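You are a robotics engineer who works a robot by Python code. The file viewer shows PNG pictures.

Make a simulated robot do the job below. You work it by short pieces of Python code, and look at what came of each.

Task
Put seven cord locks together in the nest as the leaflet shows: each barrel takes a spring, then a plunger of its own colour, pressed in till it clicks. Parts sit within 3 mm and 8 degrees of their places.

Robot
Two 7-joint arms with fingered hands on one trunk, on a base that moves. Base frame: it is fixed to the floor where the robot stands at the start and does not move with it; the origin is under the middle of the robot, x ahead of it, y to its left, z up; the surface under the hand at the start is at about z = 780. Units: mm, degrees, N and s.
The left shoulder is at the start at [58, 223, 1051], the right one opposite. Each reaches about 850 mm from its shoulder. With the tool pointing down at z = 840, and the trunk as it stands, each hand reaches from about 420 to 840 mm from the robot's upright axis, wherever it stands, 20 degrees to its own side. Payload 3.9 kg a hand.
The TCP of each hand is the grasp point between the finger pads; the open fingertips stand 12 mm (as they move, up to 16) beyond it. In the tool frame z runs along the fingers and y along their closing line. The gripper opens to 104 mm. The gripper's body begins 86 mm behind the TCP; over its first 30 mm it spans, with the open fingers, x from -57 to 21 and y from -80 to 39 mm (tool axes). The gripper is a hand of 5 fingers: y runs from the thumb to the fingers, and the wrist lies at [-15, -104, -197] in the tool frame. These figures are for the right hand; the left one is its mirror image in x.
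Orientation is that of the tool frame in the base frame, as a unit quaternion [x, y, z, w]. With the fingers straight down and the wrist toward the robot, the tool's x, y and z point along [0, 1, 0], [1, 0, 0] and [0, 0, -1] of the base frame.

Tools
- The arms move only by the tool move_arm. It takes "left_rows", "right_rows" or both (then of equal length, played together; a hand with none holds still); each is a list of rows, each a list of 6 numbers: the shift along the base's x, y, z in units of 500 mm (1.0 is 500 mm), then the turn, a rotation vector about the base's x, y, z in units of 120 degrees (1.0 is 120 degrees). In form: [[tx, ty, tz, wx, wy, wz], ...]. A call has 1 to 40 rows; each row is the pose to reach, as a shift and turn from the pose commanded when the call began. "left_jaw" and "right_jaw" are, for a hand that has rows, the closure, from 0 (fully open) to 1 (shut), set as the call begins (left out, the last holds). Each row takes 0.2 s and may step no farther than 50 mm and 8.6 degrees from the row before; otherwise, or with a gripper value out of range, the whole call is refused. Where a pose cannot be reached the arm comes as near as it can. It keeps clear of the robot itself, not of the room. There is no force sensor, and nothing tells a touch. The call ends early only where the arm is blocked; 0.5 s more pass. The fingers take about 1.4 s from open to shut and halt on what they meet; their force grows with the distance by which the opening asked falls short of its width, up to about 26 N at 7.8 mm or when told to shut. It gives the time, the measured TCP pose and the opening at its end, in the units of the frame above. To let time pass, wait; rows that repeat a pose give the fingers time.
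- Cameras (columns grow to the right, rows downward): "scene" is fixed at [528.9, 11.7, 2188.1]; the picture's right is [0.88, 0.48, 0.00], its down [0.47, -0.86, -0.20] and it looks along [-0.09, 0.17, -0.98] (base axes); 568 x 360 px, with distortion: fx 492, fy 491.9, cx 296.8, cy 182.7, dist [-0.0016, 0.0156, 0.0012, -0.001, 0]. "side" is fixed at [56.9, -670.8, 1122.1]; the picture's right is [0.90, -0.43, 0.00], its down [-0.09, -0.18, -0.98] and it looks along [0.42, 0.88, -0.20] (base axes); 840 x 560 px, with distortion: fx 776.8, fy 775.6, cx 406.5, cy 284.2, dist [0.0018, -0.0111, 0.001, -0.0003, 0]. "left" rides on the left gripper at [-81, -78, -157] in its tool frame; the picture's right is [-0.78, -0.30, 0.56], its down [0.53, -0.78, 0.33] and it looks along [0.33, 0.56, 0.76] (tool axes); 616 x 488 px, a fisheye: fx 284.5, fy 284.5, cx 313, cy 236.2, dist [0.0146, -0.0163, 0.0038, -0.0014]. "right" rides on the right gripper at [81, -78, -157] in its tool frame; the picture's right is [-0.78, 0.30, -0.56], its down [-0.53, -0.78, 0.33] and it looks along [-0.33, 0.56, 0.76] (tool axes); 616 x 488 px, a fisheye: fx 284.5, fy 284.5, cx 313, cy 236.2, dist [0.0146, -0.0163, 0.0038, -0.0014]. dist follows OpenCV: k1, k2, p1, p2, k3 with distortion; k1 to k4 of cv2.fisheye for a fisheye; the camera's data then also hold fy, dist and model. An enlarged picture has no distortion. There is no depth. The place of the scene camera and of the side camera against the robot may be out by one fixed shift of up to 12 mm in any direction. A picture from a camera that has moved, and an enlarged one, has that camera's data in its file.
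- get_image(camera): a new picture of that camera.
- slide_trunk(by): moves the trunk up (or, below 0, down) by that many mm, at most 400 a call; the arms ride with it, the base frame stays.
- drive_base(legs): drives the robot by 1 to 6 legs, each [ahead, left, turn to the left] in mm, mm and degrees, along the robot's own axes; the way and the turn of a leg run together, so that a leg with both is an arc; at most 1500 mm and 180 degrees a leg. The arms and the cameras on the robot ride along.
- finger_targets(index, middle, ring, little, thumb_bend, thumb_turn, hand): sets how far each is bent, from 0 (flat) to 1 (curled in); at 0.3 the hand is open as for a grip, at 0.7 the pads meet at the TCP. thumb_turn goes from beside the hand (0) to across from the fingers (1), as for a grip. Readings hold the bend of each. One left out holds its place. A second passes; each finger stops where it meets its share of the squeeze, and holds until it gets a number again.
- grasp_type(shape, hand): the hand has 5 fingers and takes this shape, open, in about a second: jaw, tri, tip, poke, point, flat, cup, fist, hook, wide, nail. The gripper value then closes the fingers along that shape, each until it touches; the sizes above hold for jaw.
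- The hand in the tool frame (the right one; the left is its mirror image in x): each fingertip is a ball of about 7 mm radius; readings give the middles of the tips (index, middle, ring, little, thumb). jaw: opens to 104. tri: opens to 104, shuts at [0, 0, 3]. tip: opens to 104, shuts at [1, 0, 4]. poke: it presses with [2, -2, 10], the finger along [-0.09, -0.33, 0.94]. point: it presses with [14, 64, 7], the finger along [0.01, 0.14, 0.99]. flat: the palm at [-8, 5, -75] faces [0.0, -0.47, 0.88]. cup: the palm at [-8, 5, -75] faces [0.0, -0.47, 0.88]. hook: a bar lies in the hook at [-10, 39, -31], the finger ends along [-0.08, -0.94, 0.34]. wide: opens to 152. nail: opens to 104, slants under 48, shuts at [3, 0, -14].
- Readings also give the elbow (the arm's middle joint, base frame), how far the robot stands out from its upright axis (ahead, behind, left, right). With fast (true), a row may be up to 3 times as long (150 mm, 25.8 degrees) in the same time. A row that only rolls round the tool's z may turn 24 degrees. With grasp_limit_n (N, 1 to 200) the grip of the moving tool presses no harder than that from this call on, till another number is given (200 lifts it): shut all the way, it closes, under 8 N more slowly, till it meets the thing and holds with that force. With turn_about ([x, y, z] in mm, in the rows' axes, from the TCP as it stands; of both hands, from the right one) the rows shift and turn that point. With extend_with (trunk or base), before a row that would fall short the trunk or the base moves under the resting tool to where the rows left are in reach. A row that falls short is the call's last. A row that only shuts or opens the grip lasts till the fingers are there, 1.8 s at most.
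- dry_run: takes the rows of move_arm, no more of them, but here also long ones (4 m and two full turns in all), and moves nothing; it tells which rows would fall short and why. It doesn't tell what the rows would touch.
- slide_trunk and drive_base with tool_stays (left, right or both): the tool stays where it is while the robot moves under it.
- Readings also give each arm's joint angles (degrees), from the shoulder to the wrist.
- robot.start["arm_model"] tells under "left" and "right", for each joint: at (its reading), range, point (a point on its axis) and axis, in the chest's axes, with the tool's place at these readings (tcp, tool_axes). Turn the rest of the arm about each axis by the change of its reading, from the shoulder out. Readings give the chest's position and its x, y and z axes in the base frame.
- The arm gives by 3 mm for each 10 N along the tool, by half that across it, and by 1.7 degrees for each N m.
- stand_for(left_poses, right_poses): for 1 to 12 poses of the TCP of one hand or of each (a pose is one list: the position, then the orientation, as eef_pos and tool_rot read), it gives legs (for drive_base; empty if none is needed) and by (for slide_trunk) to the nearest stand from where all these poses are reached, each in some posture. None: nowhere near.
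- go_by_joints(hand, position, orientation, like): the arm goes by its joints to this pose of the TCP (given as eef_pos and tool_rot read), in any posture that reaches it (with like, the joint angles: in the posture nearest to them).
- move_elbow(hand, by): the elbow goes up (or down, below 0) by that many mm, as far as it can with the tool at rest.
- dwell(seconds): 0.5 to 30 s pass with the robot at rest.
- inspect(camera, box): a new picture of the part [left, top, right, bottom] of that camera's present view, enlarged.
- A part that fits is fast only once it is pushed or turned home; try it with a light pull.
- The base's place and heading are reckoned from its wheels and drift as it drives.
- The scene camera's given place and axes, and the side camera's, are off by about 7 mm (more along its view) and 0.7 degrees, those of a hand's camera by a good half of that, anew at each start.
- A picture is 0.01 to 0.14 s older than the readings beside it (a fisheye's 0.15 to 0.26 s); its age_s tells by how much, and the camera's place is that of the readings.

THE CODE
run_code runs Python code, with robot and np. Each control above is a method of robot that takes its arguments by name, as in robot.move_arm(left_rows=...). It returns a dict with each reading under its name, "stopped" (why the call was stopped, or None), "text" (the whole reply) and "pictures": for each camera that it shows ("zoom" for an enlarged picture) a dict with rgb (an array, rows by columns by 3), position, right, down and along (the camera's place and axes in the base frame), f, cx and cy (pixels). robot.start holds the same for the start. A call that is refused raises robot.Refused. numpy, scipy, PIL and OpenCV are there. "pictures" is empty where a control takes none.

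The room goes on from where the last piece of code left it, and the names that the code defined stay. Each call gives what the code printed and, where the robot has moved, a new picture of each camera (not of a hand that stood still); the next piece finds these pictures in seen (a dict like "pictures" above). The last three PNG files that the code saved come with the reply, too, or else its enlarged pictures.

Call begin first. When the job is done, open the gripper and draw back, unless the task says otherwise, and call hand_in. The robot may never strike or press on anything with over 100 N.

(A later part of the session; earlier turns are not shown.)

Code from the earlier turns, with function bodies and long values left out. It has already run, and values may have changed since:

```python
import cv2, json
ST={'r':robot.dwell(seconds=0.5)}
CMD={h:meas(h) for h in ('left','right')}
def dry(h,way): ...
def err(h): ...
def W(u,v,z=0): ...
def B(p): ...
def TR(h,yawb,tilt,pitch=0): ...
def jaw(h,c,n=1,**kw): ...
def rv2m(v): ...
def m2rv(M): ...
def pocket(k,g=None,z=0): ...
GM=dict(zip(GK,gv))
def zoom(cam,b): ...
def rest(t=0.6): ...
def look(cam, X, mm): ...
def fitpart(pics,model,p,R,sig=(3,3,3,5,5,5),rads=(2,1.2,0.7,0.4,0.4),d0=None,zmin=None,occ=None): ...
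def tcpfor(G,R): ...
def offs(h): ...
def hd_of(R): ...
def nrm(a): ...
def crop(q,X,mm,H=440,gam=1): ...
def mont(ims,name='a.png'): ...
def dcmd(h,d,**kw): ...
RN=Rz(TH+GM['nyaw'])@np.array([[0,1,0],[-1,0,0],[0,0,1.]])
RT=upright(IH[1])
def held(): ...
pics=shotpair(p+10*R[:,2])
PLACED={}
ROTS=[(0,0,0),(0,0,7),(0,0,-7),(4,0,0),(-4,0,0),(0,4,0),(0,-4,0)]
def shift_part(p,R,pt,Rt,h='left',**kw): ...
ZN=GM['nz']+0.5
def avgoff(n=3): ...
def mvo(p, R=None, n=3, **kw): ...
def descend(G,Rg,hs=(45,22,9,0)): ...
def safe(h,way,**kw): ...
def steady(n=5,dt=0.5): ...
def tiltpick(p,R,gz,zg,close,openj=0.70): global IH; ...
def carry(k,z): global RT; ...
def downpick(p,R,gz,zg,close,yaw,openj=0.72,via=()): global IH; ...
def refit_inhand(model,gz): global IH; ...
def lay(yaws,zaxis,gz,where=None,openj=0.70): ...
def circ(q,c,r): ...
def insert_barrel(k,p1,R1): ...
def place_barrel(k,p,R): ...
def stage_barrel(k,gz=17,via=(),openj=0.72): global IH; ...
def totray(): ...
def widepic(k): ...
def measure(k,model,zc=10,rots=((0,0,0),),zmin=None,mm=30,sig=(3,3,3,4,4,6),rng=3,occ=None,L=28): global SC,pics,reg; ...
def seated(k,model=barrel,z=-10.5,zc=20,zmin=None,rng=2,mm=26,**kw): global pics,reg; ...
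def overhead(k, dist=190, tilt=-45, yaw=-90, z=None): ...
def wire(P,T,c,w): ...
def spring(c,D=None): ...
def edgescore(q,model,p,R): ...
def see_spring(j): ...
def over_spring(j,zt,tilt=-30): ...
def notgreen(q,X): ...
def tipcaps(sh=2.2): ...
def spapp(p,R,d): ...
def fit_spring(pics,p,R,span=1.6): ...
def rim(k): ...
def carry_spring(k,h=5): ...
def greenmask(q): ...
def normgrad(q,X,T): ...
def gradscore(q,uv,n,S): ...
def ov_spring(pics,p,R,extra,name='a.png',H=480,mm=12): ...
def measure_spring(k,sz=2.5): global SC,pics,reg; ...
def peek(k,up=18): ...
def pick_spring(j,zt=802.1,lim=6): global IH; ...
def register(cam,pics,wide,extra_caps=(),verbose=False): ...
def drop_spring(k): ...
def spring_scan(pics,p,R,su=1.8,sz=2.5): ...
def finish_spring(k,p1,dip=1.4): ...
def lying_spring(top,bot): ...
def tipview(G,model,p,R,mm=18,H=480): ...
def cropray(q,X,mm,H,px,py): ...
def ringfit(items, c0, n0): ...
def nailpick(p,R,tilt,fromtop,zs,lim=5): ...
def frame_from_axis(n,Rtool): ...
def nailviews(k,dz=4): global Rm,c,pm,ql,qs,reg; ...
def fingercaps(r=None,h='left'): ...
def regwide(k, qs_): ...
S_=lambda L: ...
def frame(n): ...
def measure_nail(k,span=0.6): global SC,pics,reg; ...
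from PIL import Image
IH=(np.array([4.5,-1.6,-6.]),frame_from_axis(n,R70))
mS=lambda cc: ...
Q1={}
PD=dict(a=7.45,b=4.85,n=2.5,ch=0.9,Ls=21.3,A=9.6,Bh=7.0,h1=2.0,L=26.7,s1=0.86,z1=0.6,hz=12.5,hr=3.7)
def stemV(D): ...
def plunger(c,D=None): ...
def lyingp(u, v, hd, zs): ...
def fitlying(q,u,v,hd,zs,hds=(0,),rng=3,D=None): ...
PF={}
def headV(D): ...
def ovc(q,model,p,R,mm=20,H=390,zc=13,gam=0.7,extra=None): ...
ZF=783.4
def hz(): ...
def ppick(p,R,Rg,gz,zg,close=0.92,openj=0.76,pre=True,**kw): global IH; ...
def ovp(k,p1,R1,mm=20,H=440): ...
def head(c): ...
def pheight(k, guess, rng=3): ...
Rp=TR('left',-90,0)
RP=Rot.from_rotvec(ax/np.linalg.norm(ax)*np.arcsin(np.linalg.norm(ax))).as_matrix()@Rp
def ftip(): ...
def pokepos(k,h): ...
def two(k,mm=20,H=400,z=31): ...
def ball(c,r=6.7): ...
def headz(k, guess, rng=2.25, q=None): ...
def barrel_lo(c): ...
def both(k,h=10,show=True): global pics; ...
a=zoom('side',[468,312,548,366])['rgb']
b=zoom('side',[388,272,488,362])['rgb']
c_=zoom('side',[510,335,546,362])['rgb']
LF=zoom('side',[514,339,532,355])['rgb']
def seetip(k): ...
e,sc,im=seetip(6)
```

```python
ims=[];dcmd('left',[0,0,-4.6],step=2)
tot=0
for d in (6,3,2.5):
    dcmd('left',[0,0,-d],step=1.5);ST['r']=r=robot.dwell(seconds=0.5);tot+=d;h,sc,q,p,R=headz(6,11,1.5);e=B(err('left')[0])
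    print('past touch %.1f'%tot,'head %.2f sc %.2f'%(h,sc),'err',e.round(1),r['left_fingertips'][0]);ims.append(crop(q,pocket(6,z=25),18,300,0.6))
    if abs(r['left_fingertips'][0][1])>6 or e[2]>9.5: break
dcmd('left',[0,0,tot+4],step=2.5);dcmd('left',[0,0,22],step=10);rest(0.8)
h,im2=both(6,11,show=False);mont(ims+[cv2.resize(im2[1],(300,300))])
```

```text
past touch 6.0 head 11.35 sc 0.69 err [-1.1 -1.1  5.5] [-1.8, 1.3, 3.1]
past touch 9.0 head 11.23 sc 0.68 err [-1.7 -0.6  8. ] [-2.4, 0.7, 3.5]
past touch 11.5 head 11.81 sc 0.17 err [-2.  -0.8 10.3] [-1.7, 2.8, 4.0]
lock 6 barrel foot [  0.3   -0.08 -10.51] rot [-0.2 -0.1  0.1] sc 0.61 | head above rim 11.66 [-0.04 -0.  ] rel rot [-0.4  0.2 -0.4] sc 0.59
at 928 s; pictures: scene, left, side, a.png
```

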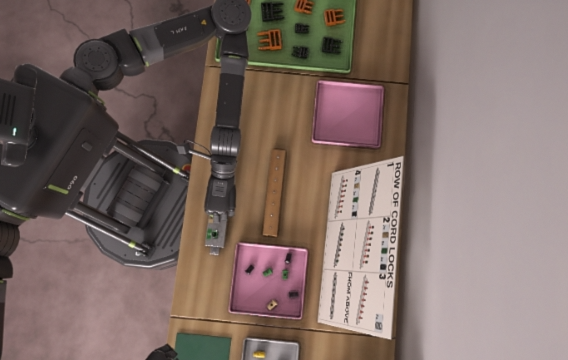

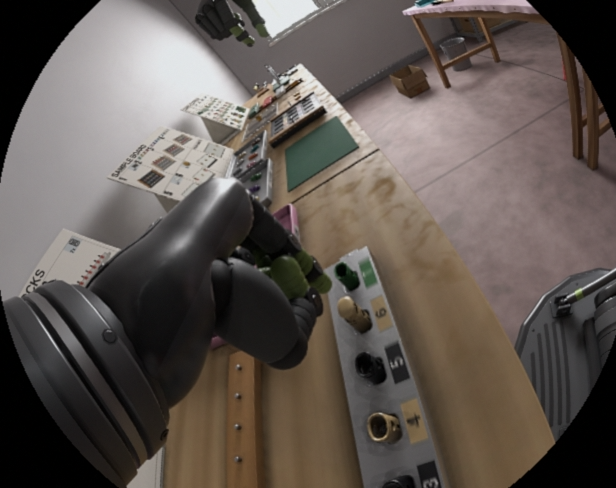

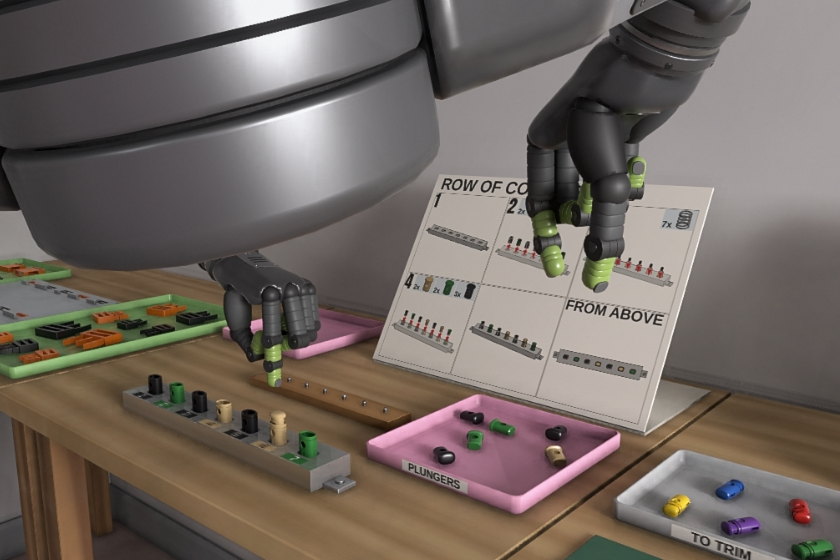

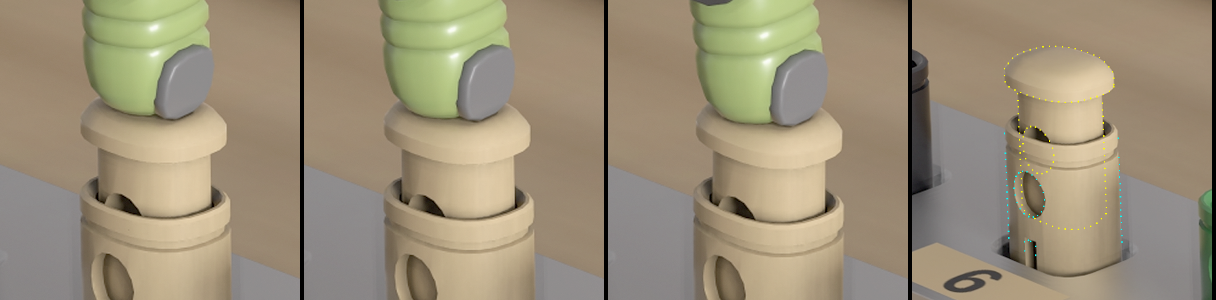

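```python
RQ=TR('left',-90+GM['nyaw'],-25)
safe('left',[(pocket(6,z=85),RQ)],step=25)
ST['r']=robot.grasp_type(shape='tip',hand='left');jaw('left',0.72,grasp_limit_n=200)
def pulltest(k):
    G=pocket(k,z=19.7+8.6);a=CMD['left'][0]
    safe('left',[(np.r_[a[:2],max(a[2],862)],None),(tcpfor(G+[0,0,32],RQ),RQ)],step=30);descend(G,RQ,hs=(22,14,6,0))
    X=pocket(k,z=16);s0=look('side',X,28)
    r=jaw('left',1.0,grasp_limit_n=5);r=rest(0.5);s1=look('side',X,28);w=r['left_width']
    dcmd('left',[0,0,3],step=1);rest(0.5);s2=look('side',X,28)
    dcmd('left',[0,0,-3],step=1);rest(0.5);jaw('left',0.72,grasp_limit_n=200);dcmd('left',[0,0,12],step=6);dcmd('left',[0,0,22],step=12);rest(0.5);s3=look('side',X,28)
    out=[]
    for q in (s0,s1,s2,s3):
        o=max((fitpart([q],barrel_lo,pocket(k,z=-10.45+d),RN,sig=(.6,.6,3,2,2,3),rads=(1,.6,.4),zmin=ZN+2,occ=notgreen if k not in (2,7) else None) for d in (0,1,2,3)),key=lambda o:o[2]);out.append(round(B(o[0]-pocket(k))[2]+10.45,1))
    print('lock',k,'w',w,'barrel lift: open,closed,pulled,after',out)
    return [crop(q,X,24,330,0.6) for q in (s0,s1,s2,s3)]
mont(pulltest(6))
```

```text
at grip [ 0.04 -0.73 -2.21] offs [[1.1, -1.2, -2.6], [2.0, -0.1, -2.0], [1.6, -1.5, -1.8], [1.5, -0.2, 0.1]] [81.2, 44.4, -92.2, 103.9, 110.1, -48.2, -13.0] elbow z 1058.5
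lock 6 w 12.8 barrel lift: open,closed,pulled,after [np.float64(-0.1), np.float64(-0.1), np.float64(3.6), np.float64(0.1)]
at 946 s; pictures: scene, left, side, a.png
```

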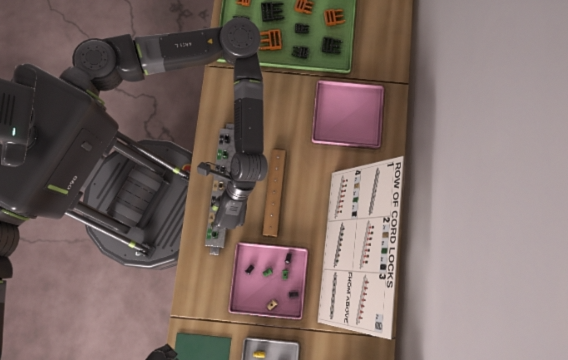

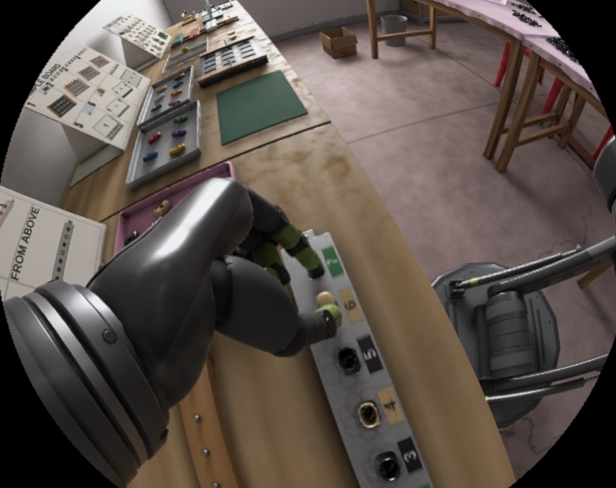

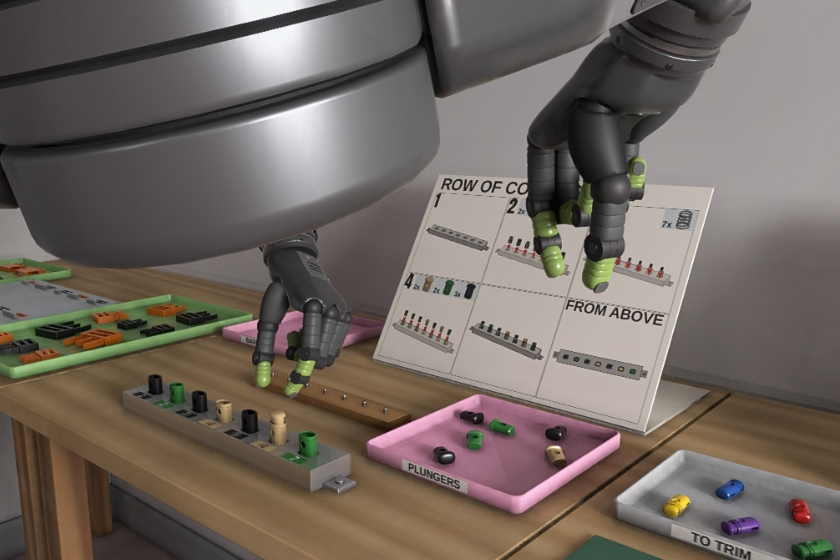

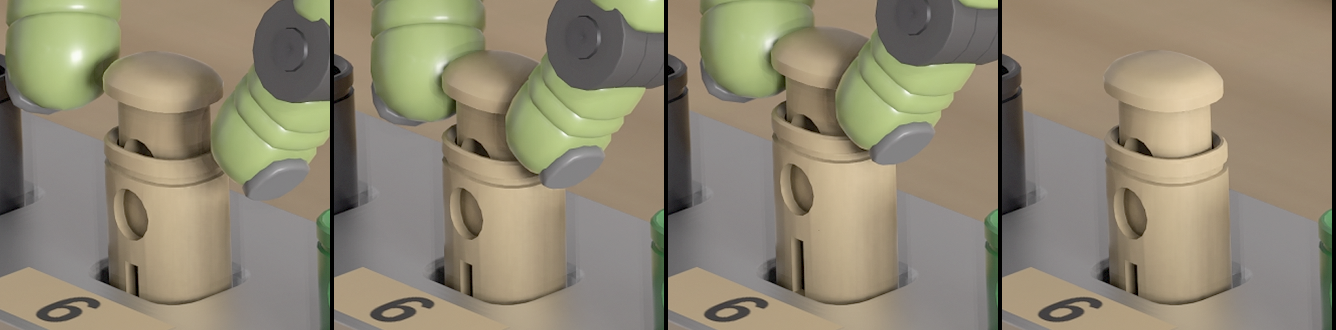

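```python
PLACED[6]=GM['nz']+31.4
safe('left',[(CMD['left'][0]+[0,0,25],None),(W(400,-150,890),TR('left',-70,0))],step=40)
for n in 'ABCDEF':
    p,R=PF[n];G=p+16*R[:,2];G[2]=ZF+8.4;hd=hd_of(R);res=[]
    for yaw,t in ((nrm(hd+90),45),(nrm(hd+90),0),(nrm(hd-90),0)):
        if abs(yaw+50)>75: continue
        Rg=TR('left',yaw,t);tx=dry('left',[(tcpfor(G+[0,0,70],Rg),Rg),(tcpfor(G,Rg),Rg)]);res.append((round(yaw),t,'ok' if 'every row' in tx else tx[:150]))
    print(n,round(hd),res)
```

```text
A -97 [(-7, 45, 'left hand would fall short: row 2 (row 2: joint 2 at its end (1 is at the shoulder); short by 22.0 mm and 0.0 degrees; the last pose is in reach with '), (-7, 0, 'ok')]
B 93 [(3, 0, 'ok')]
C -172 [(-82, 45, 'ok'), (-82, 0, 'ok')]
D 47 [(-43, 0, 'ok')]
E 34 [(-56, 0, 'ok')]
F -123 [(-33, 45, 'ok'), (-33, 0, 'ok')]
at 948 s; pictures: scene, left, side
```

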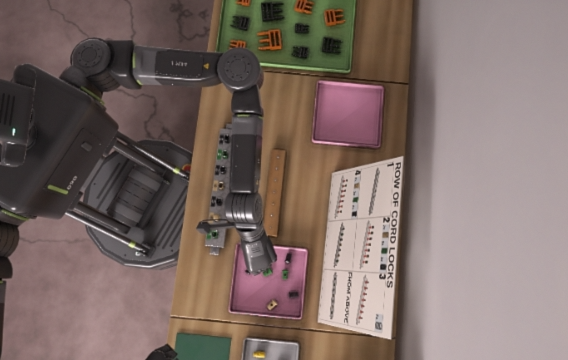

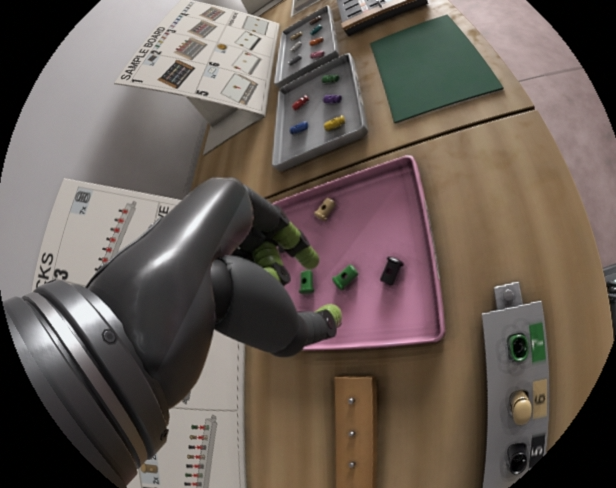

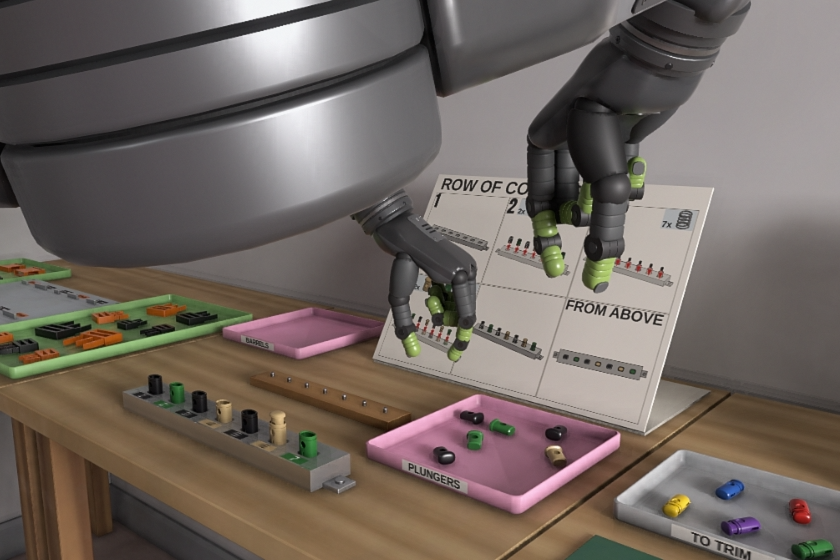

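```python
def bright(q,g=0.5):
    if q.get('br'): return q
    q2={k:v for k,v in q.items() if k in ('position','R','right','down','along','f','fy','cx','cy','dist','model','cam','tcp','caps')};q2['rgb']=(255*(q['rgb']/255.)**g).astype(np.uint8);q2['br']=1;return q2
def relocate(qs_,p,R,zs,dark=False):
    qq=[bright(q) if dark else q for q in qs_];c=B(p+13.15*R[:,2]);best=None
    for dh in (0,-3,3):
        for du,dv in ((0,0),(1,0),(-1,0),(0,1),(0,-1)):
            p0,R0=lyingp(c[0]+du,c[1]+dv,hd_of(R)+dh,zs)
            o=fitpart(qq,plunger,p0,R0,sig=(2,2,0.4 if len(qq)>1 else 0.05,0.5,0.5,6),rads=(1,.6,.4,.4))
            if best is None or o[2]>best[2]: best=o
    p,R,sc,_=best;print('at',B(p+13.15*R[:,2]),'hd %.1f sc %.2f'%(hd_of(R),sc))
    return p,R,[ovc(q,plunger,p,R,mm=24,H=330,gam=1 if dark else 0.7) for q in qq]
rest(0.5);p,R=PF['F'];qa=look('left',p+13*R[:,2],28);qa['caps']=fingercaps()
G=p+16.3*R[:,2];G[2]=ZF+8.2;Rg=TR('left',nrm(hd_of(R)+90),45)
safe('left',[(W(385,-170,885),TR('left',-50,22)),(tcpfor(G+[0,0,70],Rg),Rg)],step=35,astep=6);rest(0.8);print(ST['r']['left_joint angles'],B(ST['r']['left_elbow']))
qb=look('left',p+13*R[:,2],28);qb['caps']=fingercaps()
p,R,ims=relocate([Q1['F'],qa,qb],p,R,ZF,True);mont(ims)
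```

```text
[95.2, -10.6, -109.4, 73.3, 47.0, -99.6, 61.7] [ 276.67   51.7  1110.8 ]
at [ 378.34 -179.61  790.07] hd -123.3 sc 0.47
at 952 s; pictures: scene, left, side, a.png
```

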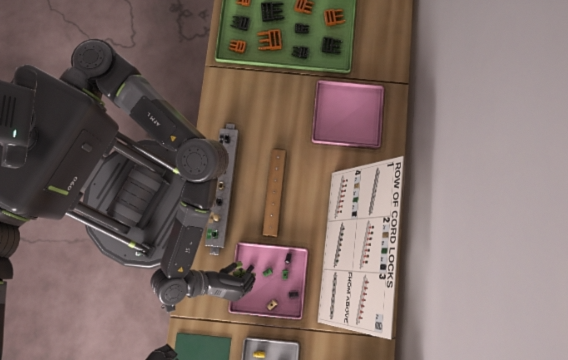

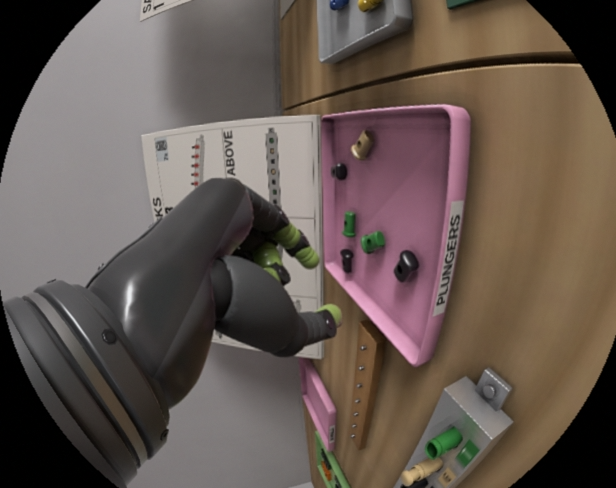

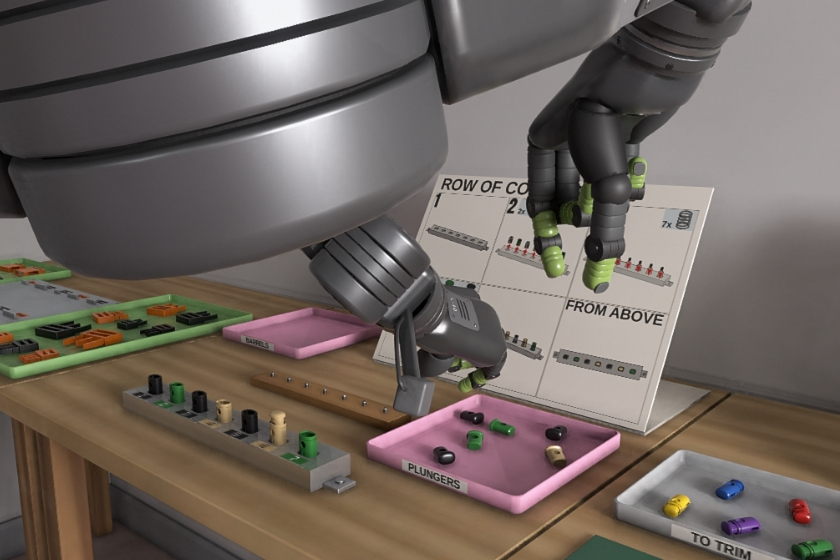

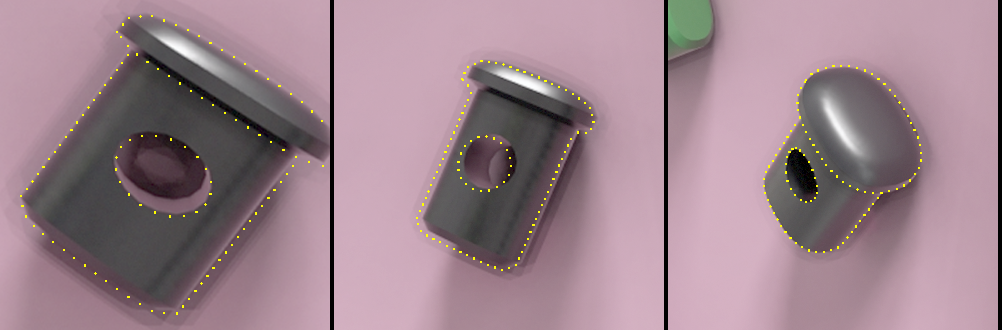

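```python
ims=ppick(p,R,TR('left',nrm(hd_of(R)+90),45),16.5,ZF+8.2)
p,R=held();s=look('side',p+13*R[:,2],25);mont([(255*(i/255.)**0.6).astype(np.uint8) for i in ims]+[crop(s,p+13*R[:,2],25,300,0.7)])
```

```text
at grip [-1.11  0.27  1.12] offs [[1.6, 0.3, -1.8], [0.3, 0.4, -2.1], [1.8, 1.0, -1.5], [2.3, 0.3, -2.9]] [76.2, -9.7, -98.5, 66.7, 23.5, -101.0, 53.9] elbow z 1011.7
closed 11.2 [-0.9 13.1  3.9] [  0.  -11.3   2.1] [-0.69 -0.78  3.44]
lifted 11.1 [-0.4 13.   3.7] [  0.3 -11.7   2.9]
at 963 s; pictures: scene, left, side, a.png
```

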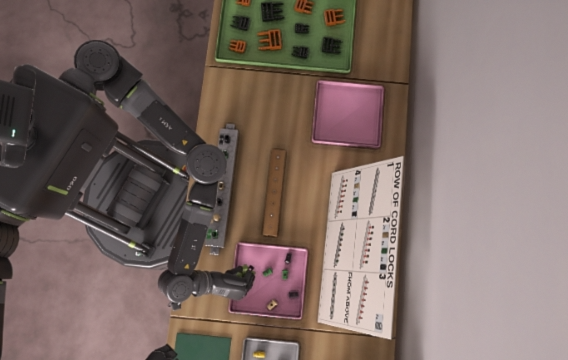

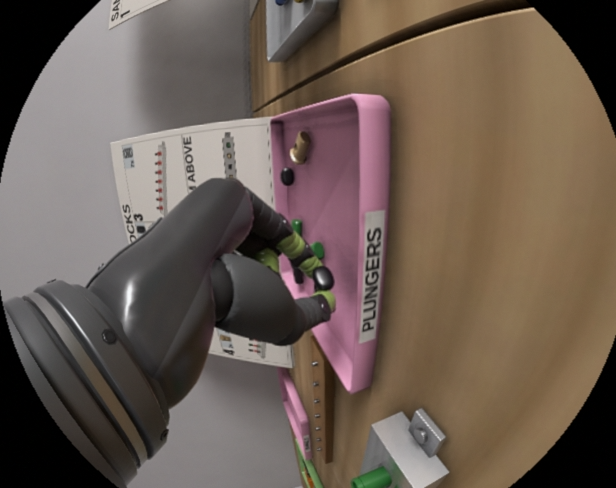

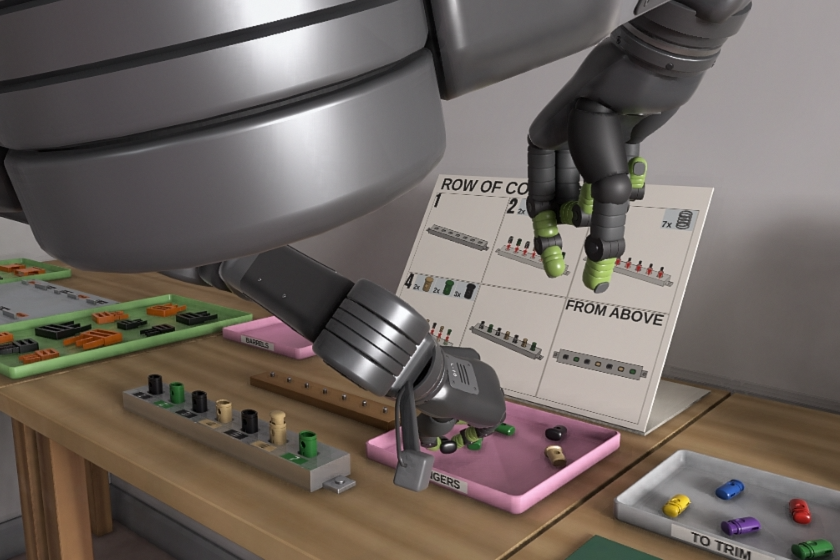

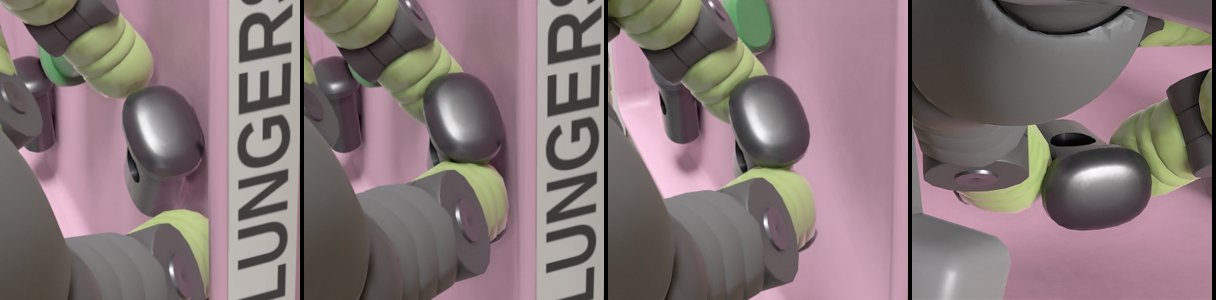

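```python
def hover(k):
    carry(k,19.7+14)
    p1,R1=measure(k,plunger,zc=11,rots=ROTS,mm=28);ovp(k,p1,R1,24,400)
    e=B(p1-pocket(k,z=19.7));assert np.hypot(*e[:2])<6 and abs(e[2]-14)<4 and np.linalg.norm(m2rv(R1@RT.T))<14 and SC>0.4
    shift_part(p1,R1,pocket(k,z=19.7+2.8)+W(-0.2,0.2,0),RT,step=4,astep=1.5)
    p1,R1=measure(k,plunger,zc=9,mm=28,rng=2);ovp(k,p1,R1,20,460);print(IH[0]+16.3*IH[1][:,2]);return p1,R1
dcmd('left',[0,0,60],step=20);safe('left',[(W(385,-160,890),TR('left',-60,20))],step=30,astep=6)
p1,R1=hover(5)
```

```text
sc 0.64 reg [-0.3 -0.3 -0. ] 43 inhand d [-2.7  1.   0.5] [-0.9 -0.5 -3.6] w 11.3 err [-1.9  0.6  0.8]
  bottom-pocket (u,v,z) [-3.13 -2.05 35.9 ] rot about u,v,z [1.52 0.3  3.3 ]
sc 0.68 reg [-0.4 -0.3  0.1] 52 inhand d [-0.2  0.7  0.8] [-0.9 -0.1 -0.7] w 10.8 err [-1.5  1.4  1.4]
  bottom-pocket (u,v,z) [-0.62  0.38 22.59] rot about u,v,z [0.05 0.45 1.29]
[-3.44  1.51  4.99]
at 973 s; pictures: scene, left, side, a.png
```

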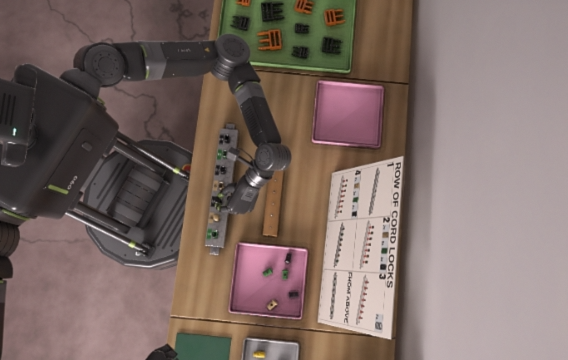

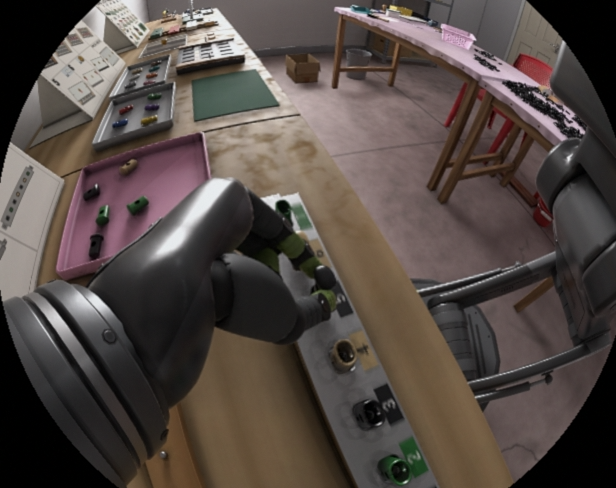

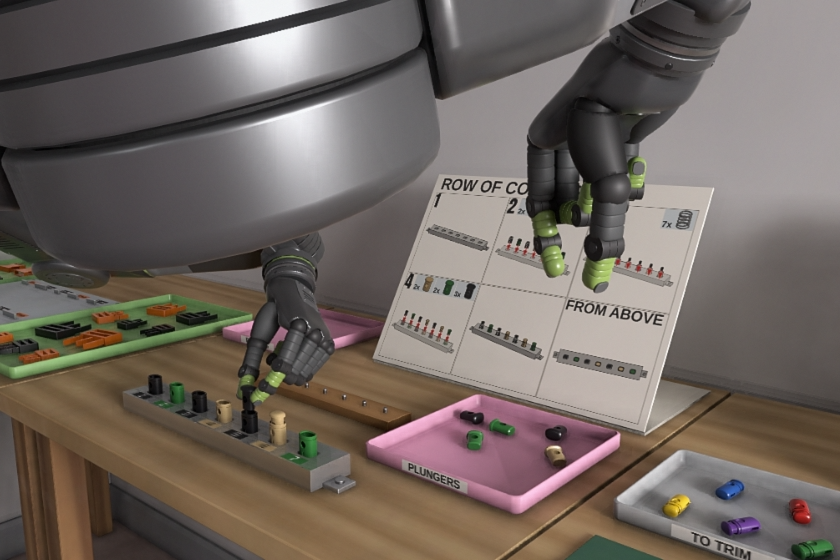

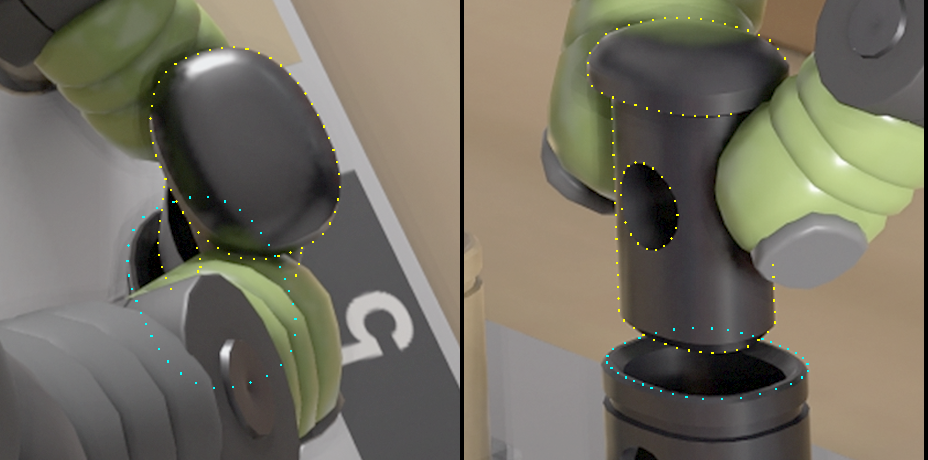

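```python
def sink(k,p1,R1,depth=6.5):
    e=B(p1-pocket(k,z=19.7))+[0.2,0,0];assert np.hypot(*e[:2])<1.7 and e[2]>1.2,e
    dR=m2rv(RT@R1.T);Rt=rv2m(0.7*dR)@R1
    shift_part(p1,R1,p1+W(-e[0]*0.7,-e[1]*0.6,-1.3),Rt,step=2,astep=1);dcmd('left',[0,0,-(e[2]-1.3)-depth],step=1.5)
    p1,R1=measure(k,plunger,zc=14,mm=28,rng=2,zmin=pocket(k,z=21)[2]);ims=[ovc(pics[1],plunger,p1,R1,mm=20,H=400,zc=9,gam=0.6,extra=rim(k))]
    e=B(p1-pocket(k,z=19.7));mont(ims);assert e[2]<-4.5 and np.hypot(*e[:2])<1.5,e
    dcmd('left',[0,0,-0.5]);jaw('left',0.76);rest(0.5)
    dcmd('left',[0,0,26],step=6);dcmd('left',W(18,-10,8),step=12);rest(0.5)
    e,sc,im=pheight(k,6,4.5);print('rests: head above rim %.2f sc %.2f'%(e[2]+PD['L']-19.7,sc),e[:2]);PLACED[k]=GM['nz']+31.4;mont(ims+[im])
sink(5,p1,R1)
```

```text
sc 0.70 reg [-0.4 -0.7  0.1] 58 inhand d [-0.2 -0.5 -0.3] [-0.3 -0.2 -1.5] w 12.2 err [-1.8  1.2  1.2]
  bottom-pocket (u,v,z) [-0.56  0.43 13.38] rot about u,v,z [0.65 0.39 1.76]
rests: head above rim 11.02 sc 0.79 [ 0.03 -0.19]
at 981 s; pictures: scene, left, side, a.png
```

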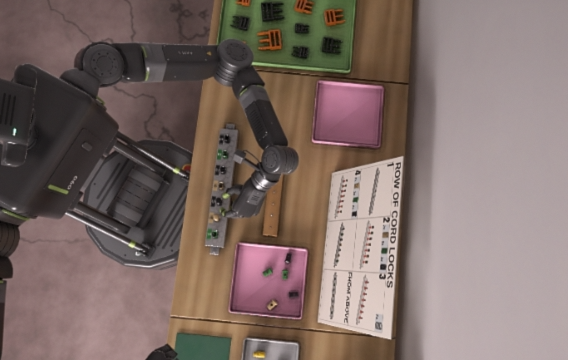

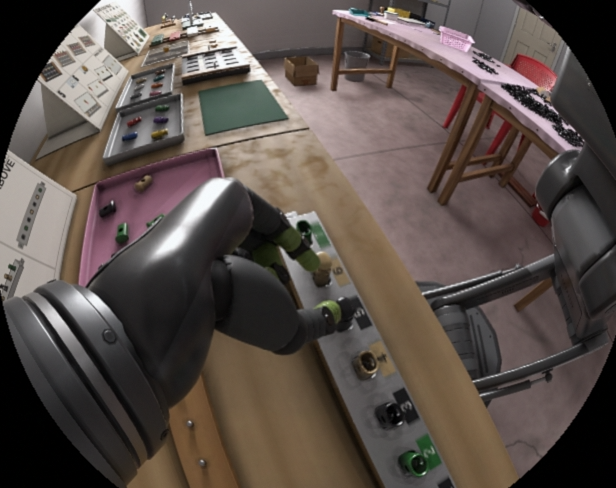

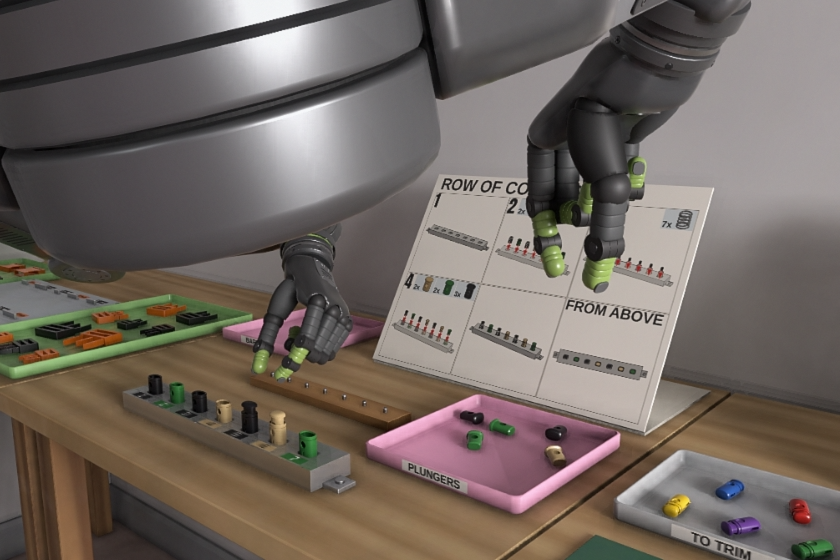

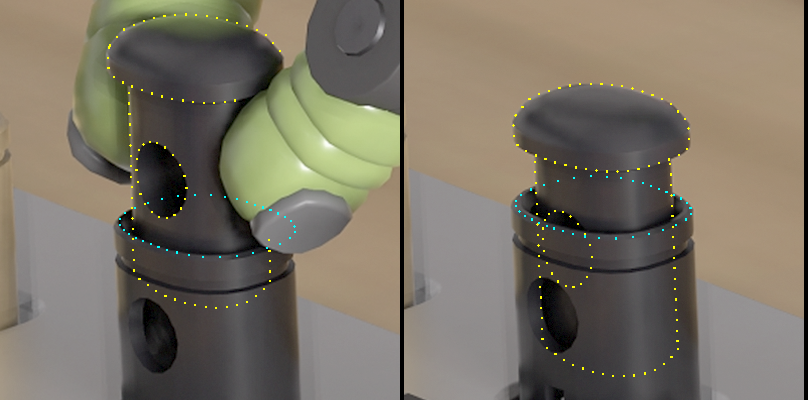

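```python
def topoke(k):
    if ST['r']['left_shape']!='poke':
        a=CMD['left'][0];safe('left',[(np.r_[a[:2],max(a[2],878)],None),(pocket(k,z=85),Rp)],step=25)
        ST['r']=robot.grasp_type(shape='poke',hand='left')
def press(k,stages=(5.5,3.0)):
    topoke(k);a=CMD['left'][0]
    safe('left',[(np.r_[a[:2],max(a[2],pokepos(k,35)[2])],None),(pokepos(k,35),RP),(pokepos(k,17)+W(1.2,-1.2,-1),RP)],step=15)
    h0=headz(k,11.2,0.75)[0]
    for it in range(3):
        e,sc,im=seetip(k);assert sc>0.25 and np.hypot(*e[:2])<7 and e[2]>19
        if np.hypot(e[0],e[1]-0.5)<0.8: break
        dcmd('left',W(-e[0],-e[1]+0.5,0)*(1 if it==0 else 0.7))
    dcmd('left',[0,0,-(e[2]-6.7-11.0)],step=2);tot=0;ims=[]
    for d in stages:
        dcmd('left',[0,0,-d],step=1.5);ST['r']=r=robot.dwell(seconds=0.5);tot+=d;h,sc,q,p,R=headz(k,11,1.5);e=B(err('left')[0])
        print(' past touch %.1f'%tot,'head %.2f sc %.2f'%(h,sc),'err',e.round(1),r['left_fingertips'][0]);ims.append(crop(q,pocket(k,z=25),18,300,0.6))
        if abs(r['left_fingertips'][0][1])>6 or e[2]>9.5: break
    dcmd('left',[0,0,tot+4],step=2.5);dcmd('left',[0,0,22],step=10);rest(0.8)
    print(' before %.2f after %.2f'%(h0,headz(k,11.2,0.75)[0]))
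    h,im2=both(k,11.5,show=False);return ims+[cv2.resize(i,(300,300)) for i in im2]
mont(press(5))
```

```text
tip [-0.6 -1.5 23.8] sc 0.35 reading [-1.8 -1.4 23.5] [-3.6, 0.0, 3.3]
 tip [-0.3 -1.6 24.2] sc 0.48 reading [-1.4 -1.  24.4] [-3.6, 0.0, 3.3]
 tip [ 0.4 -0.2 24. ] sc 0.46 reading [ 0.7  1.8 24.4] [-3.6, 0.0, 3.3]
 past touch 5.5 head 9.62 sc 0.20 err [-1.5  0.1  5.7] [-1.8, 1.7, 4.4]
 past touch 8.5 head 9.67 sc 0.20 err [-1.5 -0.2  8.5] [-1.7, 1.1, 2.8]
 before 11.01 after 11.61
lock 5 barrel foot [ -0.02   0.12 -10.58] rot [0.1 0.  0.9] sc 0.57 | head above rim 11.83 [-0.04 -0.1 ] rel rot [-0.3 -0.1  0.5] sc 0.63
at 998 s; pictures: scene, left, side, a.png
```

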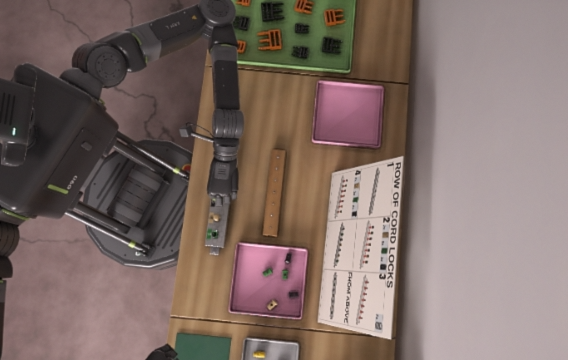

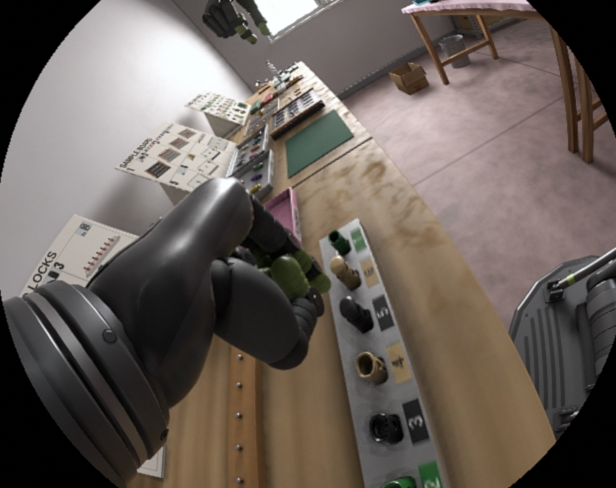

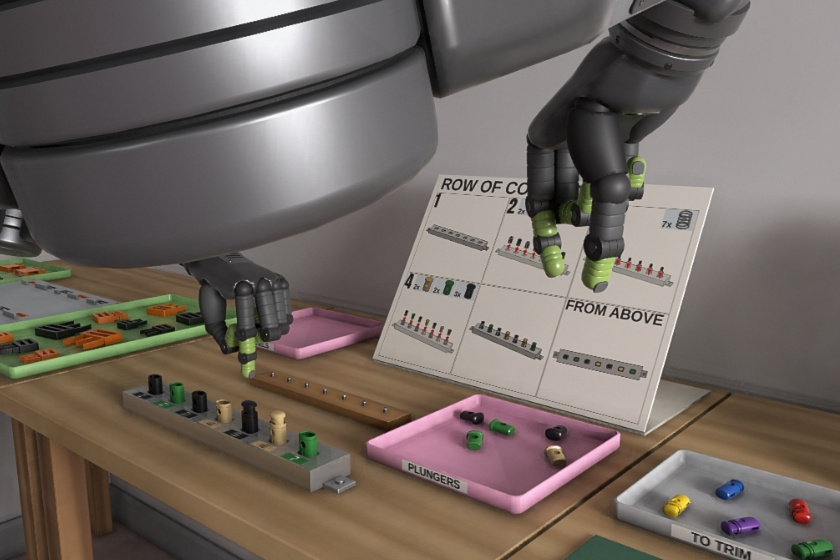

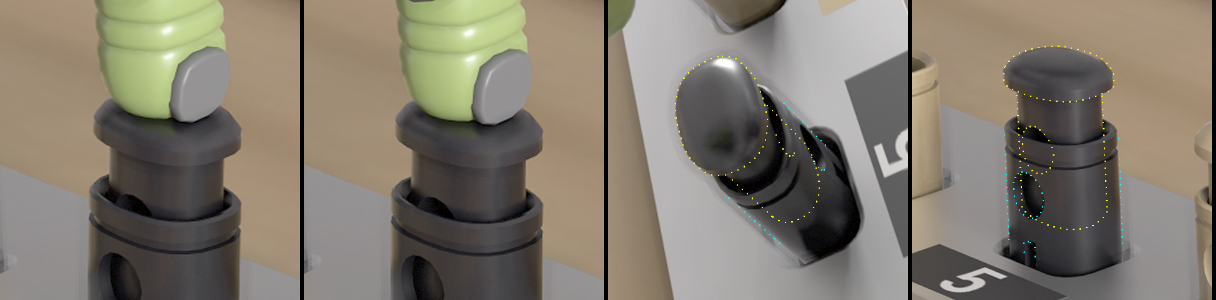

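```python
def totip():
    if ST['r']['left_shape']!='tip':
        a=CMD['left'][0];safe('left',[(np.r_[a[:2],max(a[2],885)],None),(np.r_[a[:2],max(a[2],890)],Rp)],step=25)
        ST['r']=robot.grasp_type(shape='tip',hand='left');jaw('left',0.76,grasp_limit_n=200)
totip()
p,R=PF['C'];G=p+16.3*R[:,2];G[2]=ZF+8.2;Rg=TR('left',nrm(hd_of(R)+90),45)
safe('left',[(W(400,-150,895),TR('left',-80,10)),(W(500,-235,880),TR('left',-80,20))],step=40,astep=6);rest(0.6);qa=look('left',p+13*R[:,2],28);qa['caps']=fingercaps()
safe('left',[(tcpfor(G+[0,0,70],Rg),Rg)],step=35,astep=6);rest(0.8);print(ST['r']['left_joint angles'],B(ST['r']['left_elbow']))
qb=look('left',p+13*R[:,2],28);qb['caps']=fingercaps()
p,R,ims=relocate([Q1['C'],qa,qb],p,R,ZF,True);mont(ims)
```

```text
[75.9, 7.9, -79.2, 71.5, 23.5, -55.9, 1.8] [ 307.64  149.81 1016.1 ]
at [ 506.34 -237.57  788.32] hd -173.2 sc 0.40
at 1009 s; pictures: scene, left, side, a.png
```

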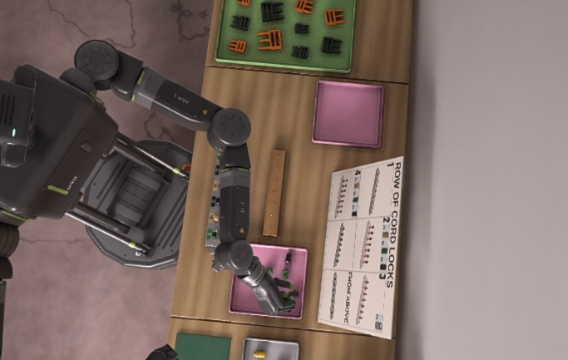

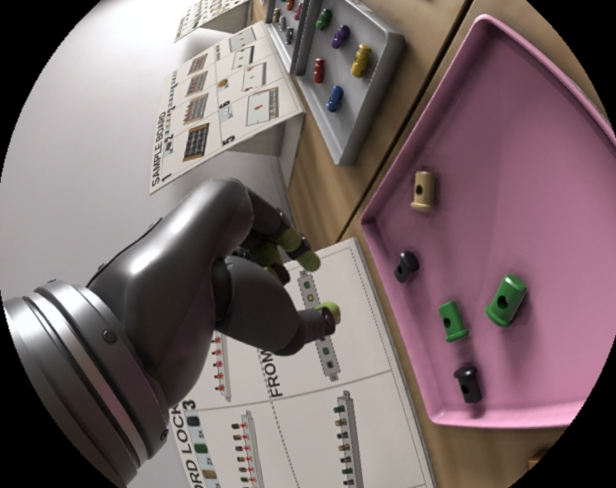

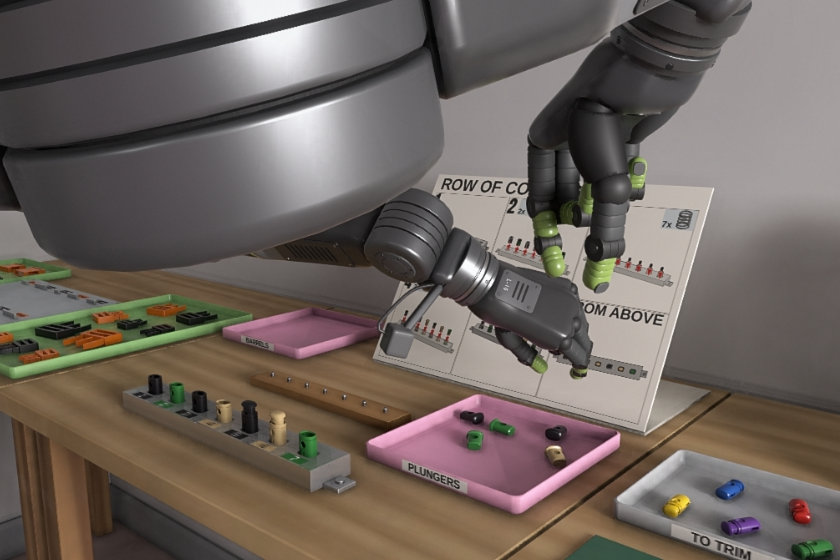

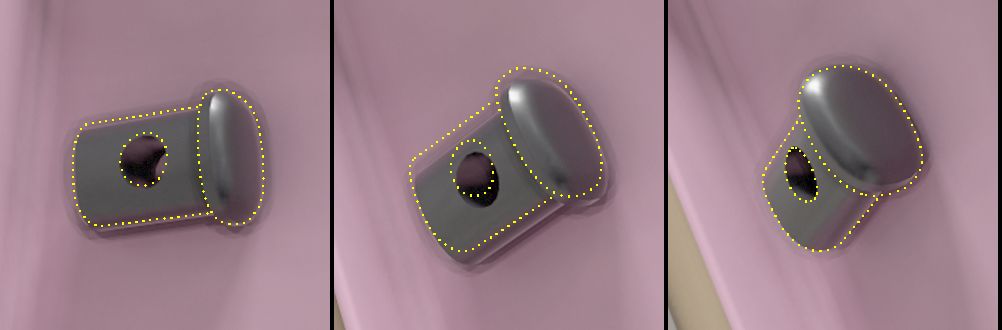

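```python
p,R=lyingp(506.2,-237.0,-172,ZF)
ims=ppick(p,R,TR('left',nrm(hd_of(R)+90),45),16.6,ZF+8.0)
p,R=held();s=look('side',p+13*R[:,2],25);mont([(255*(i/255.)**0.6).astype(np.uint8) for i in ims]+[crop(s,p+13*R[:,2],25,300,0.7)])
```

```text
at grip [-0.36 -0.3   1.42] offs [[0.8, -2.0, -0.6], [2.2, -1.0, 0.1], [1.5, -0.8, -1.1], [1.8, -1.0, -2.0]] [69.7, 5.9, -80.6, 64.5, 16.9, -48.4, 4.0] elbow z 982.7
closed 8.6 [-4.1 11.1  4.3] [ 2.2 -9.4  1.9] [1.2  1.77 4.57]
lifted 7.0 [-0.3 11.   4.2] [ -0.7 -11.2   2.6]
at 1019 s; pictures: scene, left, side, a.png
```

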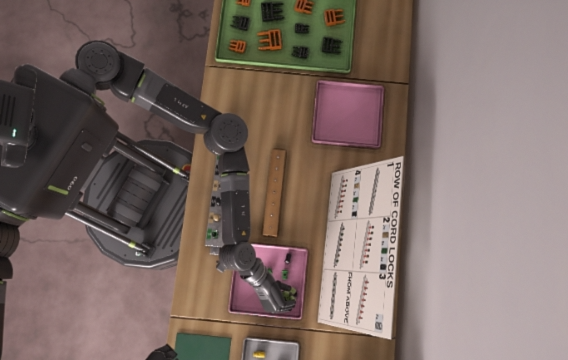

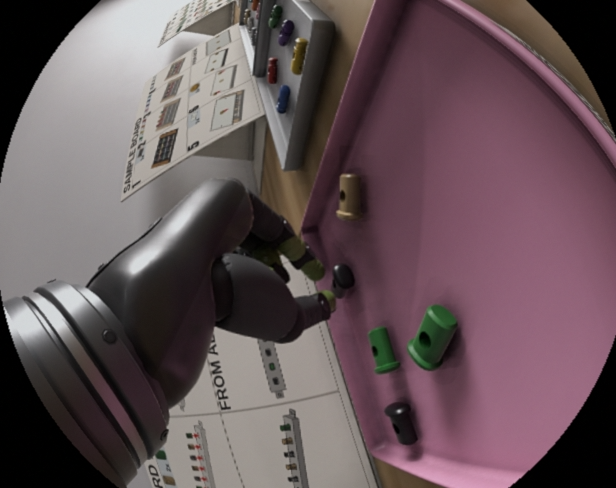

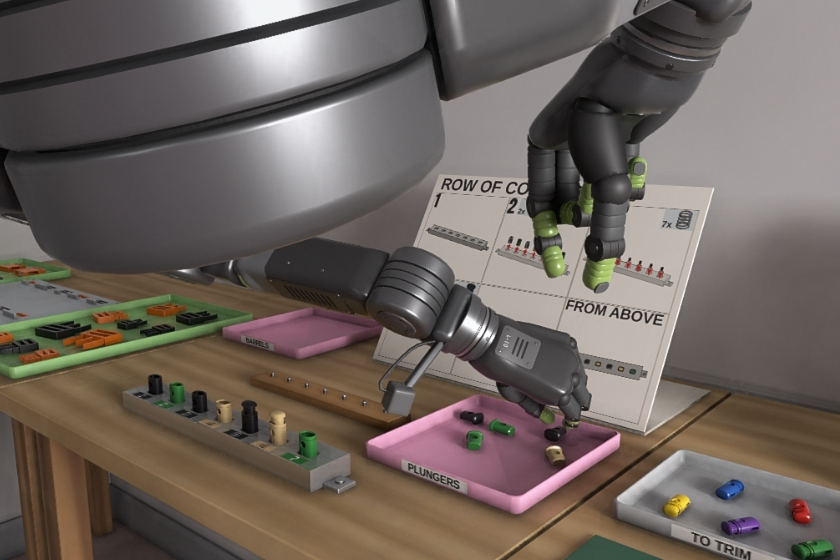

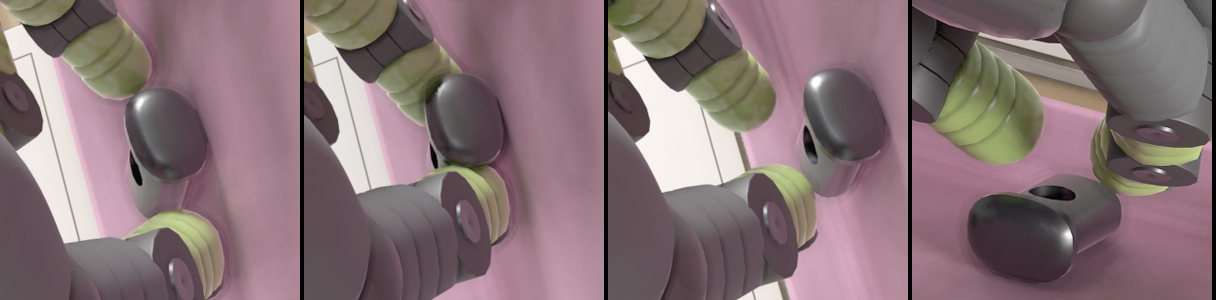

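```python
jaw('left',0.76);dcmd('left',[0,0,45],step=15);rest(0.8)
p,R=lyingp(506.2,-237.0,-172,ZF)
qa=look('left',p+13*R[:,2],28);qa['caps']=fingercaps()
safe('left',[(W(515,-235,870),TR('left',-75,10))],step=30,astep=6);rest(0.8)
qb=look('left',p+13*R[:,2],28);qb['caps']=fingercaps()
p,R,sc=fitlying(bright(qb),506.2,-237,-172,ZF,hds=(0,-6,6,-12,12),rng=5);print(sc)
p,R,ims=relocate([qa,qb],p,R,ZF,True);mont(ims)
```

```text
0.6596110772992022
at [ 502.26 -236.7   789.53] hd -174.8 sc 0.49
at 1025 s; pictures: scene, left, side, a.png
```

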